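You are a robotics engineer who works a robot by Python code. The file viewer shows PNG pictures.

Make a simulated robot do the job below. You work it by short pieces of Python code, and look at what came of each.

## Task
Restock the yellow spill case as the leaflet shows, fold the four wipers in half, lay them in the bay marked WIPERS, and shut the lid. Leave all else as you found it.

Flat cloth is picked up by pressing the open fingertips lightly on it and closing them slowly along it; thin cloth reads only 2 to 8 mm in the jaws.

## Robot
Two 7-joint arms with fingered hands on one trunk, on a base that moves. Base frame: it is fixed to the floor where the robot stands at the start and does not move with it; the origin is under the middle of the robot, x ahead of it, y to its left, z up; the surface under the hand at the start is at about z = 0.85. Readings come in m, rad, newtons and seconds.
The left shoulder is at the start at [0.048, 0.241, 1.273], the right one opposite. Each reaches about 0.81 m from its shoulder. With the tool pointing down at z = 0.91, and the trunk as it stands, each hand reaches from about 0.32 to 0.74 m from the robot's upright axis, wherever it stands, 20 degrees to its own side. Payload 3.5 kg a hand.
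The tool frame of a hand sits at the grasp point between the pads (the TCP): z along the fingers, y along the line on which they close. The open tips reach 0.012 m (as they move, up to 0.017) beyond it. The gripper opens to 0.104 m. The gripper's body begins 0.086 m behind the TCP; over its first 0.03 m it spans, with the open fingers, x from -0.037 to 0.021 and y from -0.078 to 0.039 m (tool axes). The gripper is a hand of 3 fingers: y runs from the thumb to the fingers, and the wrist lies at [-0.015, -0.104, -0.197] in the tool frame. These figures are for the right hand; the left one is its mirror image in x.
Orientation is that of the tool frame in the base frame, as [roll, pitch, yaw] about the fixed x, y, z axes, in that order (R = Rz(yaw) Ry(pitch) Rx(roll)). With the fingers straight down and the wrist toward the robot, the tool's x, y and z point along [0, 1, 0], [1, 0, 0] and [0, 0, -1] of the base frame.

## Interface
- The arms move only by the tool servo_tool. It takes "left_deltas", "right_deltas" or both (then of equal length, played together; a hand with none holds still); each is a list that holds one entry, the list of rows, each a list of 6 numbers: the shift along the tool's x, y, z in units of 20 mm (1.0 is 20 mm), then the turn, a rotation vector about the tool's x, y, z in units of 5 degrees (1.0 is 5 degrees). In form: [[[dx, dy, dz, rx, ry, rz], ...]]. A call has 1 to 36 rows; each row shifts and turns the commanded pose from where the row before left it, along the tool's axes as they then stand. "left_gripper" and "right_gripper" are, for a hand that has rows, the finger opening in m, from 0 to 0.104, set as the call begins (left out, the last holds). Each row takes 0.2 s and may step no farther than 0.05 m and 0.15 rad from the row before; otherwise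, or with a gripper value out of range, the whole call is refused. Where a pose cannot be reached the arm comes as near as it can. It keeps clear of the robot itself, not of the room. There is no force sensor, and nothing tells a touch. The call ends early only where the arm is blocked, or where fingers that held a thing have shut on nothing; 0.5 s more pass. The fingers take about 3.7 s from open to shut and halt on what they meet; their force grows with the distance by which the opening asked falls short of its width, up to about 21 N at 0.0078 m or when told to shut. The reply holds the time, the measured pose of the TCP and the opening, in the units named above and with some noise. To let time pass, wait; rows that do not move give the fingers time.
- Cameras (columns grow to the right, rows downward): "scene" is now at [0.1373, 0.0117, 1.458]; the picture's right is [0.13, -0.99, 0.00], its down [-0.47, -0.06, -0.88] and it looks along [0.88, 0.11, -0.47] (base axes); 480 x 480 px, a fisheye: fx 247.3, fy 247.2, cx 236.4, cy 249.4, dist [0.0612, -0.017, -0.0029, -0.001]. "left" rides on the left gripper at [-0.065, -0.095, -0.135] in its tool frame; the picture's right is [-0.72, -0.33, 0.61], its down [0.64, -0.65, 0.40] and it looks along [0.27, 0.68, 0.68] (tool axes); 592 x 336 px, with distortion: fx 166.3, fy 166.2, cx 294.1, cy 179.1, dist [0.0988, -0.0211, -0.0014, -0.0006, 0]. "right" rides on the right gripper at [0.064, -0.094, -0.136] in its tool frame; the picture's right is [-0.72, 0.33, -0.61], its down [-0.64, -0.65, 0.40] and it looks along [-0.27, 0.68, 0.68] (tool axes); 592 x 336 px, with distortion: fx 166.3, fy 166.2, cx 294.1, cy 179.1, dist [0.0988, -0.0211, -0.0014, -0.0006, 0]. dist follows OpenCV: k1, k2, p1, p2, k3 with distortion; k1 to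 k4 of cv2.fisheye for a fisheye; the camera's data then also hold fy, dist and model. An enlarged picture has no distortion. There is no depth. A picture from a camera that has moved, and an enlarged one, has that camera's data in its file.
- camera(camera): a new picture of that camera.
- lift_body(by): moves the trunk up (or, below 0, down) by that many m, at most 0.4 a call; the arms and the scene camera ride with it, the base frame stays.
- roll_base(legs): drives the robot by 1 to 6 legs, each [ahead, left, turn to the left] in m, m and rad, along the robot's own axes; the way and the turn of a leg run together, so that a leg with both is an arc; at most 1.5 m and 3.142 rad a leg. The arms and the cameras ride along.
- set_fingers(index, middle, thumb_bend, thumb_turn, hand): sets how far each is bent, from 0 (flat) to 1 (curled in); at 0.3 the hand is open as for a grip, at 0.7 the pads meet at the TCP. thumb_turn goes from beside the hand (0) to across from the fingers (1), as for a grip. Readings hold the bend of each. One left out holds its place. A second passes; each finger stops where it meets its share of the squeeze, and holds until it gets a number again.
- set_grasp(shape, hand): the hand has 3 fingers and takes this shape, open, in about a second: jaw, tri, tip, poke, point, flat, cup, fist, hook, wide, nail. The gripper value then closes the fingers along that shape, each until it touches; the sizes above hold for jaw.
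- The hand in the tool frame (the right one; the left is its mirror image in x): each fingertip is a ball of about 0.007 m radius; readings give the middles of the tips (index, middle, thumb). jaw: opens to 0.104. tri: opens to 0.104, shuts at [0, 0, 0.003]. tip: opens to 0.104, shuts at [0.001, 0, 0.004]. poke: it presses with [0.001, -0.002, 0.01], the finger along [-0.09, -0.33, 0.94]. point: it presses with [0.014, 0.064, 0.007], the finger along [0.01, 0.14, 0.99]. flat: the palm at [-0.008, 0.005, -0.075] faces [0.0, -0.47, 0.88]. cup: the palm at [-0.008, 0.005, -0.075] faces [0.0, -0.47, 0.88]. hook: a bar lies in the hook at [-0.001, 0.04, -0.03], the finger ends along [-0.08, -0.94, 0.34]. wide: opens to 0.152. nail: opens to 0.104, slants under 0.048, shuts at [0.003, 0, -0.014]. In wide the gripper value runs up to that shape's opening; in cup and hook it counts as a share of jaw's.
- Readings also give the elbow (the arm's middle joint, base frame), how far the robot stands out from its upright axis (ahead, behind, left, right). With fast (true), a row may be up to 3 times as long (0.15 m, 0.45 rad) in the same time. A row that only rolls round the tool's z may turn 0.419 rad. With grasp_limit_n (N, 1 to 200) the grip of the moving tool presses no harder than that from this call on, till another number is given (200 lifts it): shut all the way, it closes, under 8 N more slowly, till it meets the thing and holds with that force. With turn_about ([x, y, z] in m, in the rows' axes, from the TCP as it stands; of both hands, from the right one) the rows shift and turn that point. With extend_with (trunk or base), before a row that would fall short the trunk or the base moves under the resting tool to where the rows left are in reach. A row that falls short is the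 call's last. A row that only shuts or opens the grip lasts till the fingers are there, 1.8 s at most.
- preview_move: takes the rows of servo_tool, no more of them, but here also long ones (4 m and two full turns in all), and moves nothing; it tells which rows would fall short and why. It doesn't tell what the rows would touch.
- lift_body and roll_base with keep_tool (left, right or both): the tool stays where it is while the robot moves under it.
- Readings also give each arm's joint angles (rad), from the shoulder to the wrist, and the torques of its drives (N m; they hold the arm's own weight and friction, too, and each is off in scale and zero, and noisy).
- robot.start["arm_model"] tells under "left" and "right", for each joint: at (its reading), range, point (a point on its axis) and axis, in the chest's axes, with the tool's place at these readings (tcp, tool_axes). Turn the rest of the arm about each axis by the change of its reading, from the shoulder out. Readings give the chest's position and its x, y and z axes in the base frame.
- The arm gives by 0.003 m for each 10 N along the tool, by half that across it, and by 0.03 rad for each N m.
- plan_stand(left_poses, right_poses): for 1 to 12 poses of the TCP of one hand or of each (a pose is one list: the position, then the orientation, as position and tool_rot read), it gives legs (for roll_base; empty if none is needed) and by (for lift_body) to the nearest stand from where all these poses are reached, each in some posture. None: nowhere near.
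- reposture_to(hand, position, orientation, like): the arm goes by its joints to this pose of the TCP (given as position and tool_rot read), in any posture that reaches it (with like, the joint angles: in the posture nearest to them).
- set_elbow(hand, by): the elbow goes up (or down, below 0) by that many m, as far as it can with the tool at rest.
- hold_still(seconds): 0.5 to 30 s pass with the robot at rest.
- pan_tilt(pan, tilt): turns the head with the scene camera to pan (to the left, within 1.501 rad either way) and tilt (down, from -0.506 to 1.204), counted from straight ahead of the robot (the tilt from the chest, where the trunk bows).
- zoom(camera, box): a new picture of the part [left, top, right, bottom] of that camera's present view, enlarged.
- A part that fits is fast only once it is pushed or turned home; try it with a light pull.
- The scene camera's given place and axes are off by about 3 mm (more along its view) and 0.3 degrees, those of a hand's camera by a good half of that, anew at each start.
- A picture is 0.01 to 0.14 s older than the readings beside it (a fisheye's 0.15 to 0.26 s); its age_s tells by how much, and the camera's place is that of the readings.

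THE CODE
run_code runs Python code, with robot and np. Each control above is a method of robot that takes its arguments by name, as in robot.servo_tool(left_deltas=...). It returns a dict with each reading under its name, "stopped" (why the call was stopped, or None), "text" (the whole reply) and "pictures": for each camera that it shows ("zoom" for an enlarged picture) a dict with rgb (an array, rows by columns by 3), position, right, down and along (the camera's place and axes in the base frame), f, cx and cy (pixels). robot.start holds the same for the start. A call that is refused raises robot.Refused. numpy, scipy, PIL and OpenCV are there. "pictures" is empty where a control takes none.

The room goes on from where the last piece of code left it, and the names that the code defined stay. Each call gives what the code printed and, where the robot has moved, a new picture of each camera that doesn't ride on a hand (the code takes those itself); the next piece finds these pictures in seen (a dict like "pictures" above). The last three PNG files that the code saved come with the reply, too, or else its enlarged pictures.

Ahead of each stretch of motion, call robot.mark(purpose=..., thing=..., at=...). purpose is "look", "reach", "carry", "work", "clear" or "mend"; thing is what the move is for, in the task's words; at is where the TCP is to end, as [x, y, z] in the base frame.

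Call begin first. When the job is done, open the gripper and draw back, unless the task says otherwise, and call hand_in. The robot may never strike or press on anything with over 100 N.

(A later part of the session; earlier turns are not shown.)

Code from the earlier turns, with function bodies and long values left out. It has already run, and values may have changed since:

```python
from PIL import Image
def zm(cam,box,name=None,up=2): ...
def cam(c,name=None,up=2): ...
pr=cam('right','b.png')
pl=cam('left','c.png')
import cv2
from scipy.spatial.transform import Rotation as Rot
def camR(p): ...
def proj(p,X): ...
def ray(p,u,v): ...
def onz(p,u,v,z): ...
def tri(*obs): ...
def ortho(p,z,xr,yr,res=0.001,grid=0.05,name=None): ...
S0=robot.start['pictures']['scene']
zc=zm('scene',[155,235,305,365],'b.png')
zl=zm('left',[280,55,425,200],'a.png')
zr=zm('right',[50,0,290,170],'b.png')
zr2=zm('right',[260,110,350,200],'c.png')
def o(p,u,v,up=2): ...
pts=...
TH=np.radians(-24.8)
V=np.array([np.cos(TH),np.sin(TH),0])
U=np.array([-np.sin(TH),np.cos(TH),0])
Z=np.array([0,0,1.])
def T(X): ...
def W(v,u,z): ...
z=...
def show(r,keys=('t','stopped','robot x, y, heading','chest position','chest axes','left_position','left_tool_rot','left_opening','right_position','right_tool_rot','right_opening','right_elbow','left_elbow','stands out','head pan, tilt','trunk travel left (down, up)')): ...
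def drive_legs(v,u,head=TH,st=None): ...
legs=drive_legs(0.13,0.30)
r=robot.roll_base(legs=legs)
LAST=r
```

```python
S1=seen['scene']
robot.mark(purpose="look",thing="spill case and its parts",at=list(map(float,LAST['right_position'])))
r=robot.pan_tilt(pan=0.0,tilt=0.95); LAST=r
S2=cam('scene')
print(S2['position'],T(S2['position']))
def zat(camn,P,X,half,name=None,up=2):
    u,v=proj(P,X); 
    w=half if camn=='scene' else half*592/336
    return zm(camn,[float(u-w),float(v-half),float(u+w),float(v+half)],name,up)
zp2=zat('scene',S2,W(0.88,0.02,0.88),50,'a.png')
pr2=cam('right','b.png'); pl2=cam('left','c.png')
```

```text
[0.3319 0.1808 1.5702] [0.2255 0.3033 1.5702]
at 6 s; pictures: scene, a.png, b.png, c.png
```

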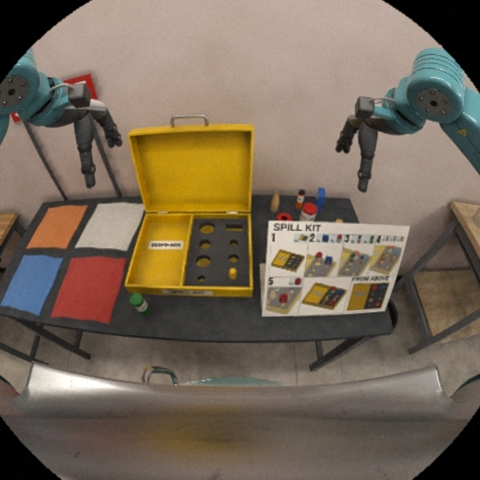

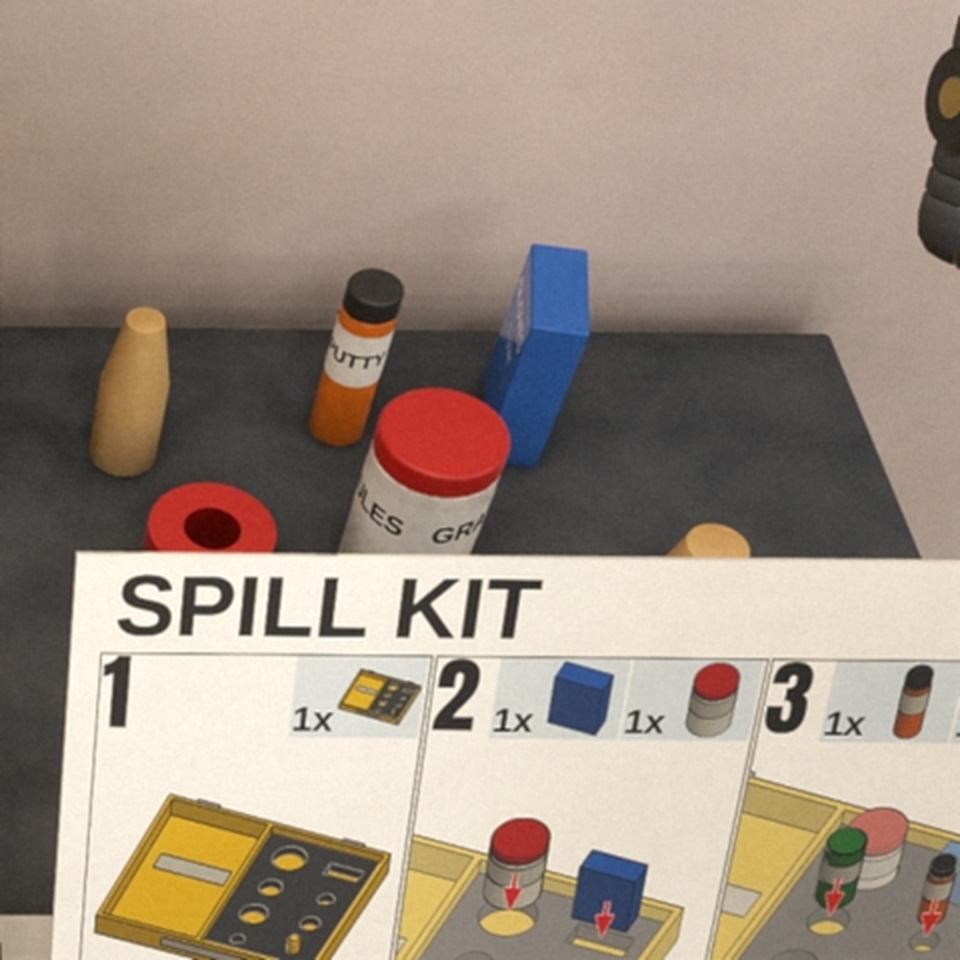

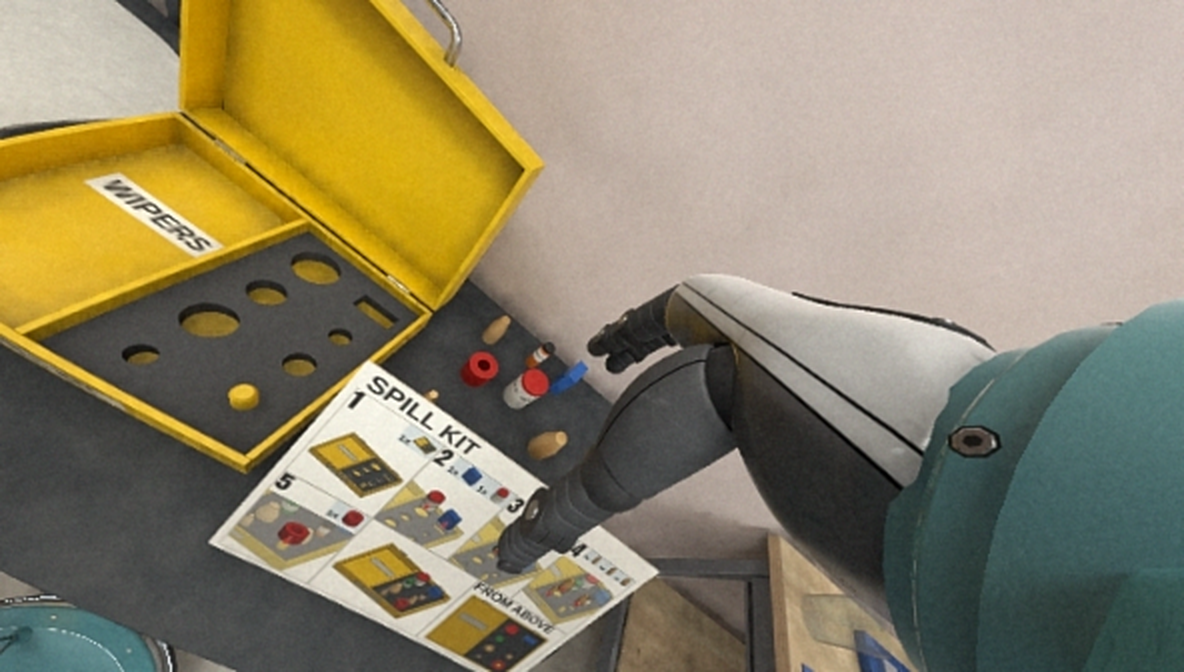

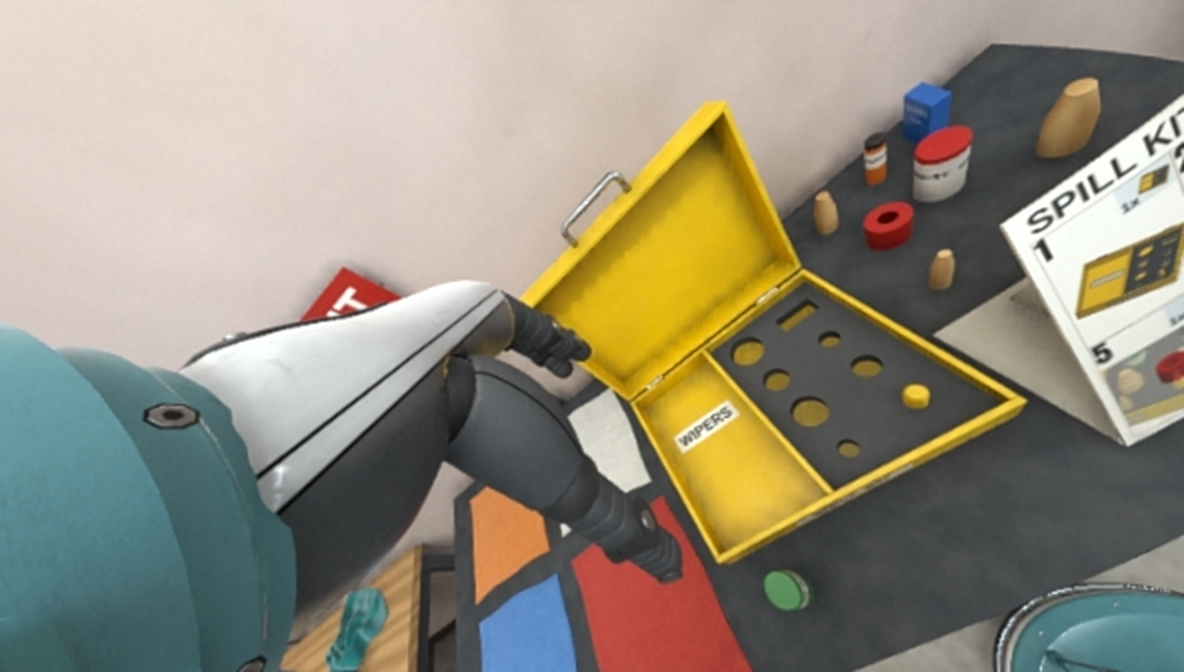

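```python
ST2=LAST
zh2=zat('scene',S2,W(0.715,0.36,0.885),48,'a.png')
zhr2=zm('right',[20,95,235,245],'b.png')
zhl2=zm('left',[335,125,520,260],'c.png')
for z in (zh2,zhr2,zhl2): print(z['f'],z['cx'],z['cy'])
```

```text
1199.8 318.7 241.3
381.9 643.1 186.5
420.7 -14.4 134.5
at 6 s; pictures: a.png, b.png, c.png
```

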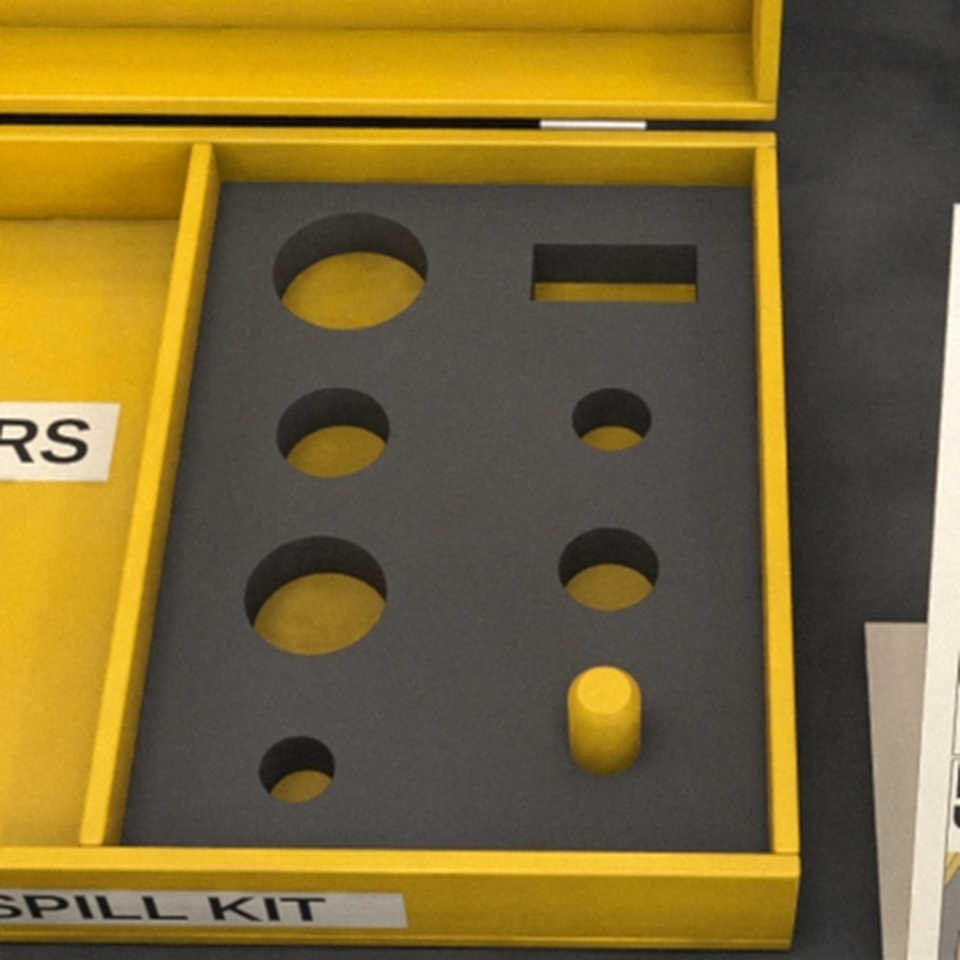

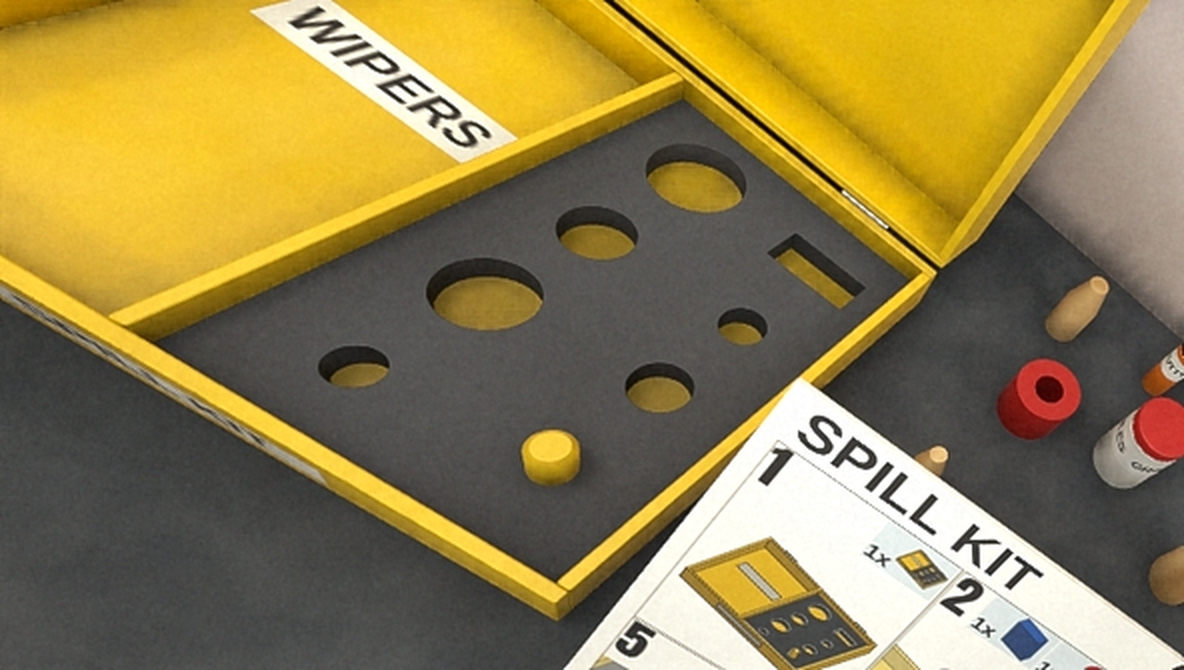

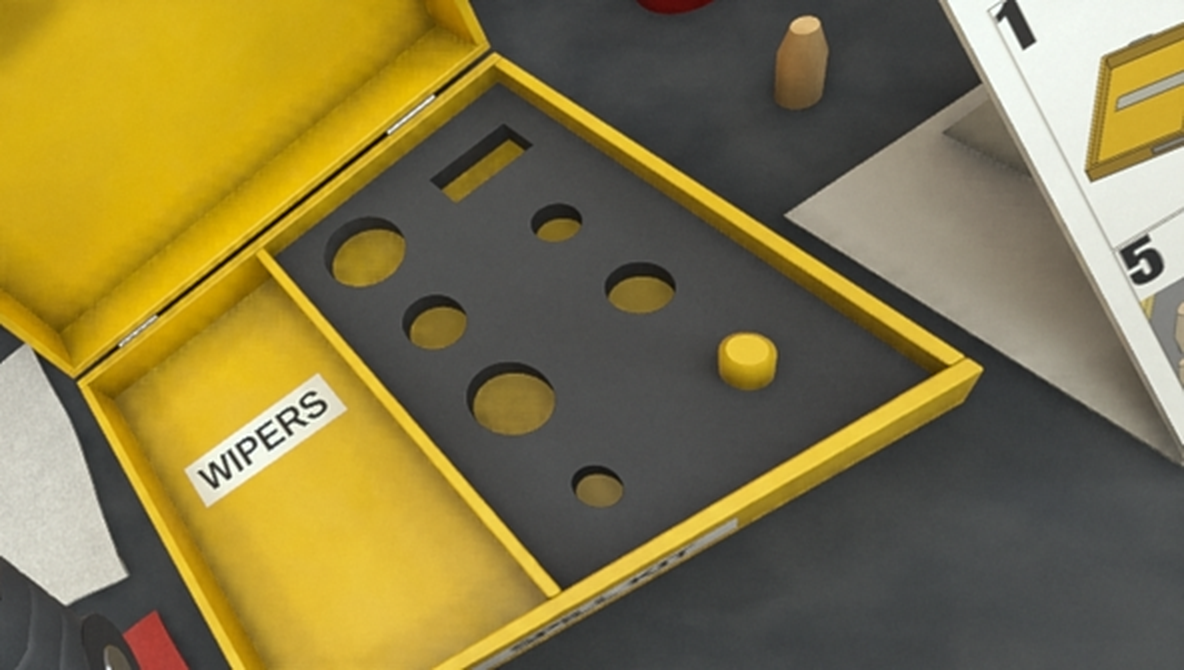

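```python
zpr2=zm('right',[205,150,305,235],'a.png')
zpl2=zm('left',[400,30,560,150],'b.png')
zcl2=zm('scene',[5,190,160,330],'c.png')
```

```text
at 6 s; pictures: a.png, b.png, c.png
```

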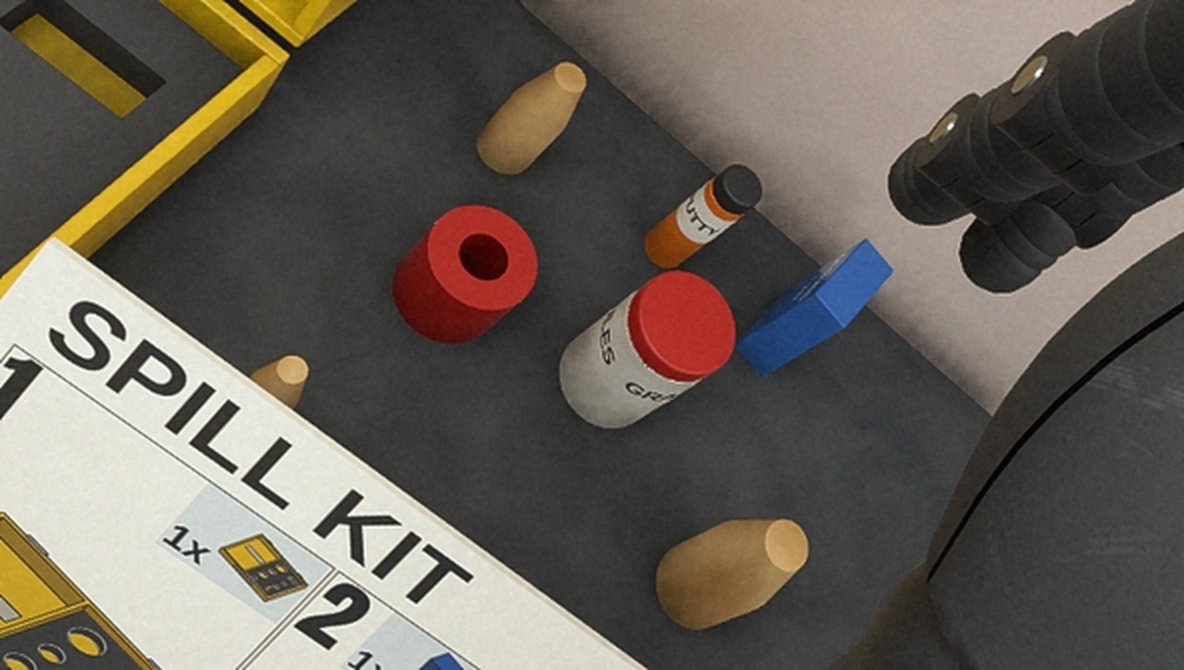

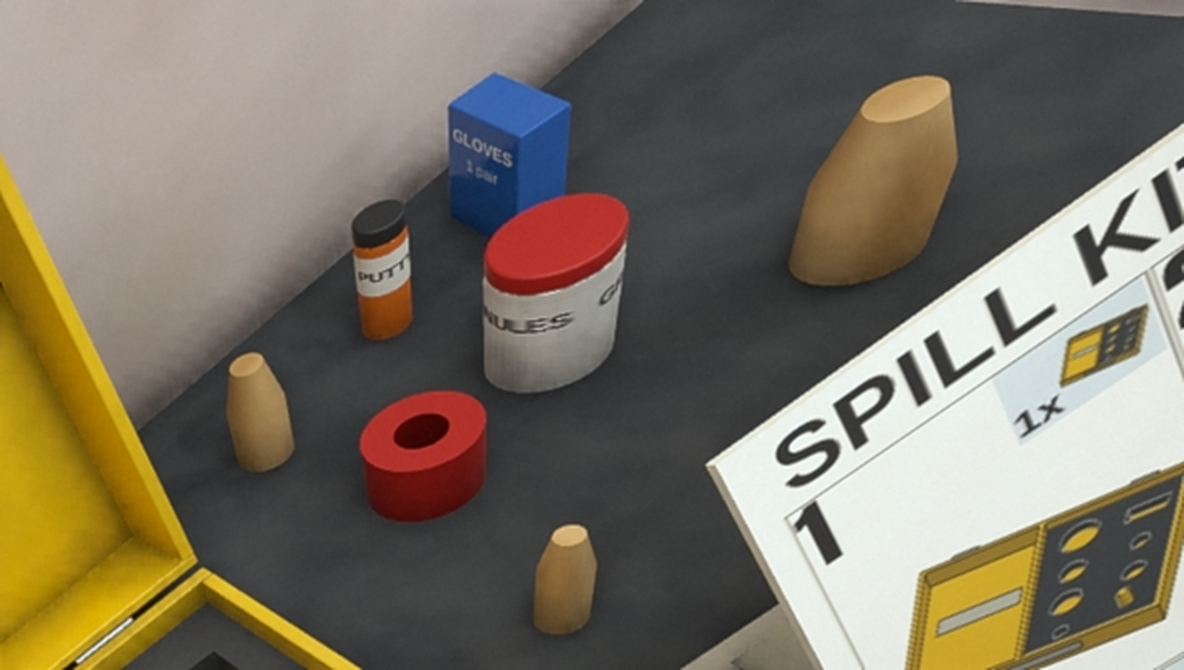

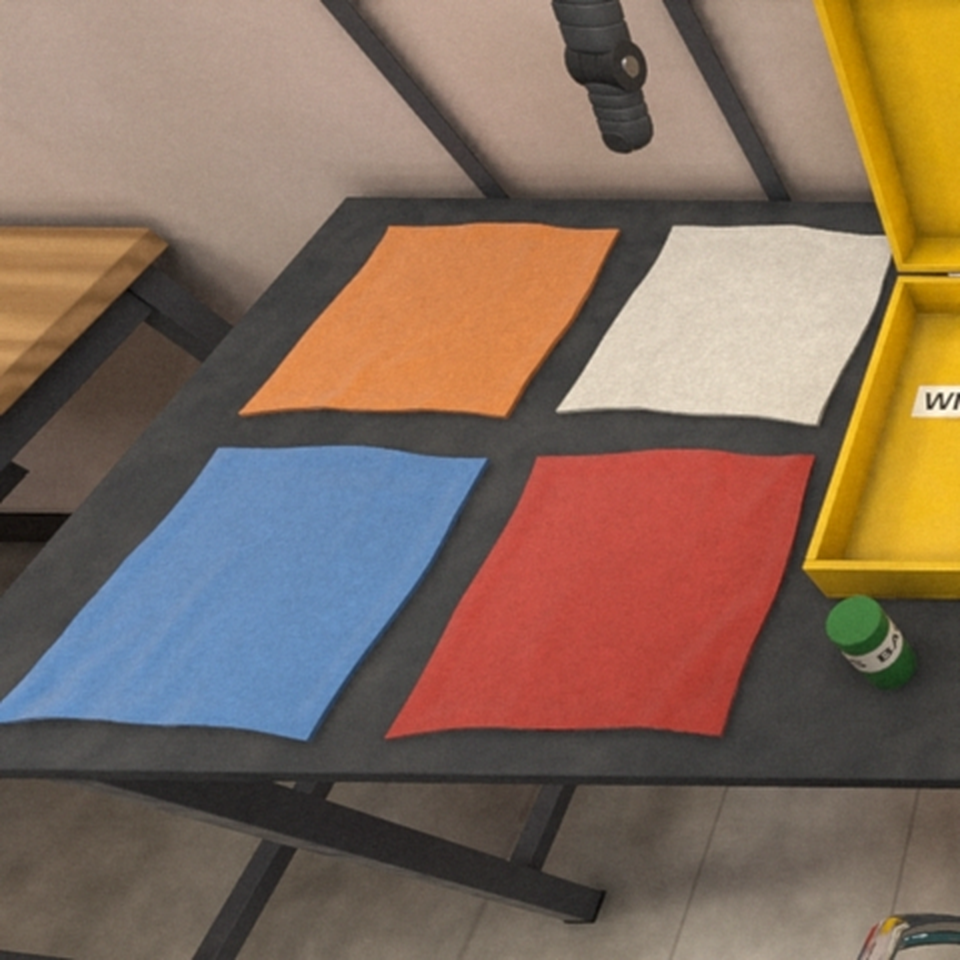

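```python
from scipy.optimize import least_squares
for p,c,s in [(S0,'scene',0),(zc,'scene',0),(zl,'left',0),(pl,'left',0),(zr,'right',0),(zr2,'right',0),(pr,'right',0),
   (S2,'scene',1),(zh2,'scene',1),(zp2,'scene',1),(zcl2,'scene',1),(zhr2,'right',1),(zpr2,'right',1),(pr2,'right',1),(zhl2,'left',1),(zpl2,'left',1),(pl2,'left',1)]:
    p['cam']=c; p['stand']=s
STAND=1
OBS={}
def add(p,d,up=2):
    for k,(u,v) in d.items(): OBS.setdefault(k,[]).append(o(p,u,v,up))
add(zh2,dict(h_jar=(350,271),sl_TL=(533,243),sl_TR=(697,245),sl_BR=(698,303),sl_BL=(531,301),h_green=(333,432),h_putty=(612,419),h_big=(316,595),h_med=(608,569),h_small=(297,769),peg=(604,690),cFR=(800,855),cBR=(776,132)))
add(zhr2,dict(h_jar=(696,178),sl_BL=(768,254),sl_TL=(795,233),sl_TR=(865,287),sl_BR=(840,310),h_green=(596,233),h_putty=(743,326),h_big=(485,294),h_med=(660,388),h_small=(354,367),peg=(551,445),cFR=(556,603),cBR=(937,270),leafTL=(800,377)))
add(zhl2,dict(h_jar=(365,251),sl_TL=(430,180),sl_TR=(504,123),sl_BR=(533,146),sl_BL=(457,203),h_green=(435,321),h_putty=(556,222),h_big=(511,398),h_med=(640,287),h_small=(597,486),peg=(747,348),cFR=(982,369),cBR=(495,53),cBL=(78,380)))
add(zc,dict(cFR=(691,727),cFL=(80,439),cBL=(396,219),peg=(631,587),h_small=(461,575),h_big=(527,506),h_green=(586,441),h_jar=(645,379),h_med=(689,559),h_putty=(738,493),leafTL=(863,295),green=(75,488)))
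add(zl,dict(cFR=(863,366),cBL=(309,317),cBR=(727,68),peg=(723,337),h_small=(589,441),h_big=(576,371),h_green=(562,306),h_jar=(549,243),h_med=(710,295),h_putty=(689,234),green=(343,612)))
add(zr,dict(cFR=(617,551),cFL=(304,3),cBL=(765,137),peg=(669,447),h_small=(571,356),h_big=(672,360),h_green=(757,362),leafTL=(914,338)))
add(zp2,dict(med=(146,319),putty=(375,288),jar=(443,434),tape=(212,527),big=(718,543),leafTL=(76,551),bx1=(532,245),bx2=(587,251),bx3=(589,334),bx4=(529,328)))
add(zpr2,dict(med=(571,77),putty=(742,186),jar=(688,321),tape=(483,256),big=(786,543),small=(293,370),leafTL=(53,239),bx1=(867,238),bx2=(893,270),bx3=(843,327),bx4=(816,294)))
add(zpl2,dict(med=(247,364),putty=(379,217),jar=(557,236),tape=(422,431),big=(905,99),small=(570,536),leafTL=(714,465),bx1=(448,106),bx2=(496,73),bx3=(571,104),bx4=(520,138)))
add(zcl2,dict(green=(855,620),cFL=(803,568)))
add(pl2,dict(green=(783,591),cFL=(722,563)))
CAL={c:np.zeros(6) for c in ('scene','left','right')}; SER={}
def corr(p,cal=None,ser=None):
    cal=cal or CAL; ser=SER if ser is None else ser
    e=cal[p['cam']]; R=camR(p); R2=R@Rot.from_rotvec(e[3:]).as_matrix(); pos=p['position']+R@e[:3]
    s=ser.get(p.get('stand'))
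    if s is not None:
        c=W(0.7,0.35,0); Rz=Rot.from_rotvec([0,0,s[2]]).as_matrix()
        pos=Rz@(pos-c)+c+np.array([s[0],s[1],0]); R2=Rz@R2
    q=dict(p); q.update(position=pos,right=R2[:,0],down=R2[:,1],along=R2[:,2]); return q
def BA(ref,stands,verbose=True):
    global CAL,SER,PT
    names=[k for k in OBS if len(OBS[k])>1]; others=[s for s in stands if s!=ref]
    X0=np.concatenate([np.concatenate([CAL[c] for c in ('scene','left','right')]),np.zeros(3*len(others))]+[tri(*OBS[k])[0] for k in names])
    sig=np.array([.003,.003,.005,.005,.005,.005]+[.0017,.0017,.0025,.003,.003,.003]*2+[.005,.005,.005]*len(others))
    n0=len(sig)
    def un(x): return {c:x[6*i:6*i+6] for i,c in enumerate(('scene','left','right'))},{s:x[18+3*i:21+3*i] for i,s in enumerate(others)}
    def res(x):
        cal,ser=un(x); out=[x[:n0]/sig]; cache={}
        for i,k in enumerate(names):
            X=x[n0+3*i:n0+3*i+3]
            for p,u,v in OBS[k]:
                if id(p) not in cache: cache[id(p)]=corr(p,cal,ser)
                out.append((proj(cache[id(p)],X)-[u,v])/0.6)
        return np.concatenate(out)
    s=least_squares(res,X0,loss='soft_l1',x_scale=0.001)
    CAL,SER=un(s.x); PT={k:s.x[n0+3*i:n0+3*i+3] for i,k in enumerate(names)}
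    if verbose:
        print(CAL,SER,'cost',s.cost)
        for k in names: print(k,T(PT[k]),[round(float(np.linalg.norm(proj(corr(p),PT[k])-[u,v])),1) for p,u,v in OBS[k]])
BA(1,[0,1])
```

```text
{'scene': array([ 0.0008,  0.0007,  0.0011,  0.0125, -0.0006, -0.0025]), 'left': array([-0.0043, -0.0007,  0.0019, -0.0007,  0.0001, -0.0021]), 'right': array([-0.0002,  0.0019, -0.0002, -0.0013, -0.0007,  0.0035])} {0: array([-0.    , -0.0005,  0.0006])} cost 50.74470337178755
h_jar [0.8257 0.4164 0.8839] [0.1, 0.1, 0.1, 0.5, 0.2]
sl_TL [0.8404 0.3478 0.884 ] [0.1, 0.2, 0.0]
sl_TR [0.8407 0.2853 0.8835] [0.2, 0.3, 0.2]
sl_BR [0.8144 0.285  0.8799] [0.2, 0.3, 0.3]
sl_BL [0.814  0.3475 0.8808] [0.4, 0.4, 0.4]
h_green [0.7487 0.4164 0.8841] [0.1, 0.1, 0.3, 0.1, 0.1, 0.1]
h_putty [0.7572 0.3164 0.8825] [0.2, 0.1, 0.2, 0.2, 0.3]
h_big [0.679  0.4163 0.8833] [0.2, 0.4, 0.1, 0.3, 0.3, 0.2]
h_med [0.6916 0.3164 0.8824] [0.3, 0.2, 0.4, 0.1, 0.3]
h_small [0.6114 0.4166 0.8831] [0.2, 0.4, 0.1, 0.4, 0.3, 0.1]
peg [0.6219 0.3164 0.9172] [0.4, 0.6, 0.9, 0.9, 1.1, 0.8]
cFR [0.5653 0.2557 0.9091] [4.4, 2.3, 2.6, 1.6, 1.6, 3.6]
cBR [0.8805 0.2556 0.904 ] [0.8, 1.1, 0.4, 0.5]
leafTL [0.649  0.2246 1.1138] [0.9, 0.6, 0.2, 0.1, 0.3, 0.5]
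cBL [0.8808 0.6608 0.9051] [0.2, 0.7, 0.6, 0.3]
cFL [0.5646 0.6616 0.9044] [0.2, 0.2, 0.3, 1.8]
green [0.5056 0.5938 0.9402] [0.2, 0.2, 0.2, 0.2]
med [0.9595 0.1525 0.9338] [0.2, 0.1, 0.3]
putty [0.9787 0.0461 0.9366] [0.2, 0.2, 0.1]
jar [0.8829 0.0318 0.9384] [0.8, 0.7, 0.3]
tape [0.8648 0.127  0.8978] [0.3, 0.1, 0.3]
big [ 0.8185 -0.0692  0.9393] [0.4, 0.4, 0.1]
bx1 [ 1.0185 -0.0354  0.9298] [0.2, 0.4, 0.2]
bx2 [ 1.0108 -0.0585  0.9325] [0.2, 0.3, 0.3]
bx3 [ 0.9532 -0.0471  0.9323] [0.4, 0.5, 0.1]
bx4 [ 0.9594 -0.0233  0.9306] [1.4, 0.6, 0.4]
small [0.748  0.1587 0.9226] [0.1, 0.1]
at 6 s; pictures: none, as the robot has not moved
```

```python
from scipy.ndimage import map_coordinates, gaussian_filter
def orthoT(p,z,vr,ur,res=0.0005,grid=0.05,name=None,docorr=True):
    q=corr(p) if docorr else p
    vs=np.arange(vr[1],vr[0],-res); us=np.arange(ur[1],ur[0],-res)
    A,B=np.meshgrid(vs,us,indexing='ij')
    X=A[...,None]*V+B[...,None]*U+z*Z
    uv=proj(q,X).astype(np.float32)
    im=cv2.remap(p['rgb'],uv[...,0],uv[...,1],cv2.INTER_CUBIC).copy()
    if grid:
        ov=im.copy()
        for x in np.arange(np.ceil(vr[0]/grid)*grid,vr[1],grid):
            r=int(round((vr[1]-x)/res)); cv2.line(ov,(0,r),(im.shape[1],r),(0,255,255),1)
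            for I in (im,ov): cv2.putText(I,'%.2f'%x,(2,r-2),0,0.4,(0,255,0),1)
        for y in np.arange(np.ceil(ur[0]/grid)*grid,ur[1],grid):
            c=int(round((ur[1]-y)/res)); cv2.line(ov,(c,0),(c,im.shape[0]),(0,255,255),1)
            for I in (im,ov): cv2.putText(I,'%.2f'%y,(c+2,12),0,0.4,(0,255,0),1)
        im=cv2.addWeighted(im,0.75,ov,0.25,0)
    if name: Image.fromarray(im).save(name)
    return im
def pz(p,u,v,z,up=2):
    q,a,b=o(p,u,v,up); return T(onz(corr(p),a,b,z))
def wid(p,a,b,X,up=2):
    q=corr(p); d1=ray(q,*o(p,*a,up)[1:]); d2=ray(q,*o(p,*b,up)[1:])
    return np.arccos(d1@d2)*np.linalg.norm(X-q['position'])
for k,(a,b) in dict(h_jar=((273,274),(428,268)),h_green=((276,435),(390,429)),h_big=((245,599),(387,591)),h_small=((259,771),(335,767)),h_putty=((572,420),(652,418)),h_med=((558,570),(659,568)),peg=((568,705),(641,705))).items():
    print(k,round(wid(zh2,a,b,PT[k]),4))
for k,(a,b) in dict(jar=((375,430),(511,440)),putty=((346,286),(404,292)),tape=((147,525),(277,531))).items(): print(k,round(wid(zp2,a,b,PT[k]),4))
print('tape hole',wid(zp2,(184,526),(241,528),PT['tape']))
print('med',wid(zp2,(99,380),(170,386),PT['med']-[0,0,.035]),wid(zp2,(126,319),(165,321),PT['med']))
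print('big top',wid(zp2,(686,542),(750,546),PT['big']))
print('green',wid(zc,(39,492),(112,484),PT['green']))
print('floor jar hole',[ (z,pz(zh2,352,252,z)) for z in (0.854,0.858,0.862)], pz(zh2,352,212,0.883))
# cloth corners from two cameras
for z in (0.85,0.853):
  print(z)
  for n,c in dict(orange=[(388,226),(619,229),(507,416),(239,415)],white=[(674,225),(890,236),(818,425),(556,411)],blue=[(217,448),(487,459),(308,740),(-5,722)],red=[(537,457),(813,455),(722,736),(385,738)]).items():
    print(n,[pz(zcl2,*q,z)[:2].round(3).tolist() for q in c])
def tric(*ob): 
    X,e=tri(*[(corr(p),u,v) for p,u,v in ob]); return T(X),e
print(tric(o(zcl2,556,411),o(zc,5,236)),tric(o(zcl2,674,225),o(zc,226,125)),tric(o(zcl2,619,229),o(zc,176,113)),tric(o(zcl2,818,425),o(zc,216,338),o(zhl2,128,577)),tric(o(zcl2,813,455),o(zhl2,157,611)))
print('case bottom',tric(o(zc,683,809),o(zl,880,424),o(zh2,791,948),o(zhl2,965,402)))
print('leaf foot',tric(o(zh2,864,622),o(zhl2,785,216),o(zl,868,257)))
print('lid TR',tric(o(pr2,543,167),o(pl2,724,101),o(pr,702,125)))
print('leaf TR',tric(o(pr2,661,573),o(pr,742,556),(S2,410,225)))
print('table back',pz(zp2,10,326,.85),pz(zp2,828,335,.85),pz(zcl2,347,198,.85),'front',pz(zcl2,500,775,.85),pz(zcl2,950,782,.85))
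orthoT(zh2,0.883,(0.55,0.9),(0.24,0.5),res=0.0004,name='a.png');
orthoT(S2,0.85,(0.3,1.15),(-0.35,1.45),res=0.0015,grid=0.1,name='b.png');
```

```text
h_jar 0.0583
h_green 0.0407
h_big 0.0482
h_small 0.0245
h_putty 0.0289
h_med 0.0349
peg 0.0231
jar 0.0563
putty 0.026
tape 0.0563
tape hole 0.02468851503911939
med 0.03299531368371784 0.017527608296666802
big top 0.024240919008563934
green 0.037500663178882156
floor jar hole [(0.854, array([0.8619, 0.4215, 0.854 ])), (0.858, array([0.8583, 0.4209, 0.858 ])), (0.862, array([0.8548, 0.4202, 0.862 ]))] [0.8567 0.4183 0.883 ]
0.85
orange [[1.006, 1.273], [1.004, 1.017], [0.748, 1.017], [0.747, 1.27]]
white [[1.011, 0.958], [0.996, 0.716], [0.741, 0.721], [0.754, 0.974]]
blue [[0.709, 1.266], [0.699, 1.012], [0.445, 1.021], [0.456, 1.268]]
red [[0.702, 0.967], [0.707, 0.716], [0.451, 0.711], [0.447, 0.964]]
0.853
orange [[1.003, 1.269], [1.001, 1.014], [0.746, 1.014], [0.744, 1.266]]
white [[1.008, 0.956], [0.993, 0.714], [0.738, 0.72], [0.752, 0.971]]
blue [[0.707, 1.262], [0.697, 1.009], [0.444, 1.018], [0.455, 1.264]]
red [[0.7, 0.965], [0.705, 0.714], [0.45, 0.709], [0.446, 0.962]]
(array([0.755 , 0.9713, 0.8519]), [0.0021, 0.0021]) (array([1.0019, 0.952 , 0.8572]), [0.001, 0.001]) (array([0.9941, 1.0086, 0.8582]), [0.0009, 0.0009]) (array([0.7353, 0.7177, 0.8574]), [0.0007, 0.0005, 0.001]) (array([0.6975, 0.7074, 0.8643]), [0.0006, 0.0006])
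case bottom (array([0.5638, 0.2554, 0.8535]), [0.0012, 0.0004, 0.0002, 0.0007])
leaf foot (array([0.689 , 0.2259, 0.8548]), [0.0005, 0.0004, 0.0009])
lid TR (array([0.962 , 0.2493, 1.2143]), [0.0059, 0.0057, 0.0026])
leaf TR (array([ 0.6489, -0.1977,  1.115 ]), [0.0012, 0.0018, 0.0017])
table back [1.0505 0.2026 0.85  ] [ 1.0481 -0.2147  0.85  ] [1.0515 1.3454 0.85  ] front [0.4208 0.8646 0.85  ] [0.4191 0.532  0.85  ]
at 6 s; pictures: a.png, b.png
```

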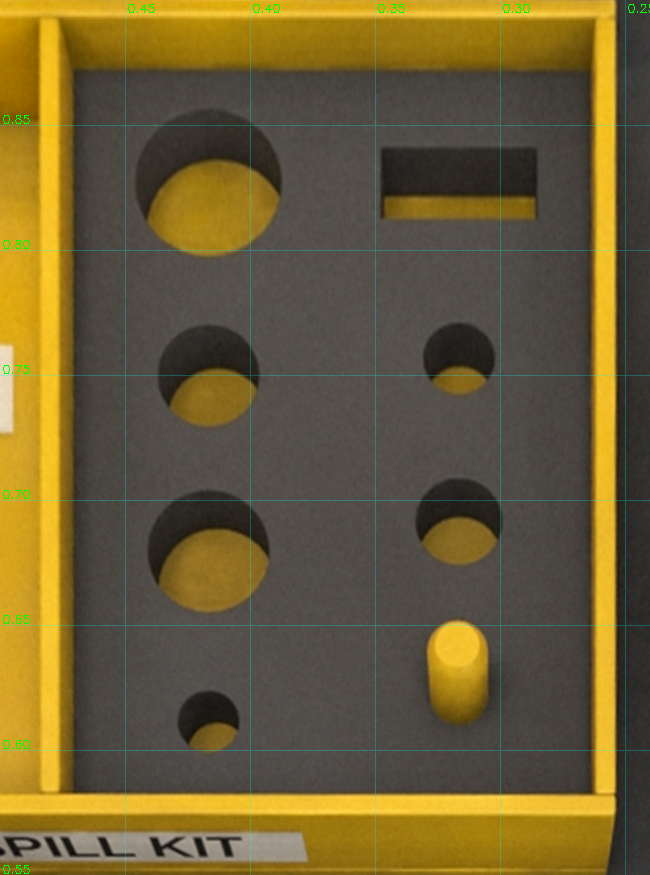

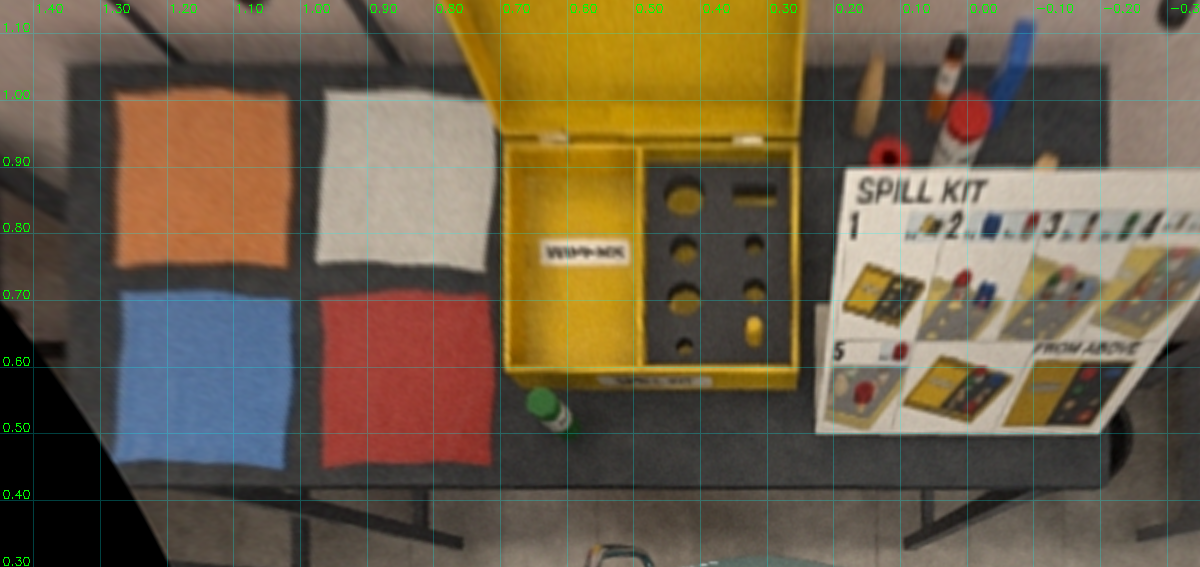

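```python
z1=zm('left',[470,255,592,336],'a.png')
z2=zm('right',[0,255,122,336],'b.png')
z3=zm('scene',[120,300,330,440],'c.png')
print(robot.preview_move(right_deltas=[[[0,10,20,0,0,0]]])['text'])
```

```text
right hand would fall short: row 1 (row 1: the arm is stretched; short by 0.019 m and 0.0 rad; the last pose is in reach with the trunk moved by -0.15 m; with extend_with the robot looks for a place from which the rows are in reach)
right fingertips at the last pose, as now bent (base frame): [[0.813, -0.259, 0.932], [0.807, -0.275, 0.931], [0.704, -0.216, 0.933]]
at 6 s; pictures: scene, a.png, b.png, c.png
```

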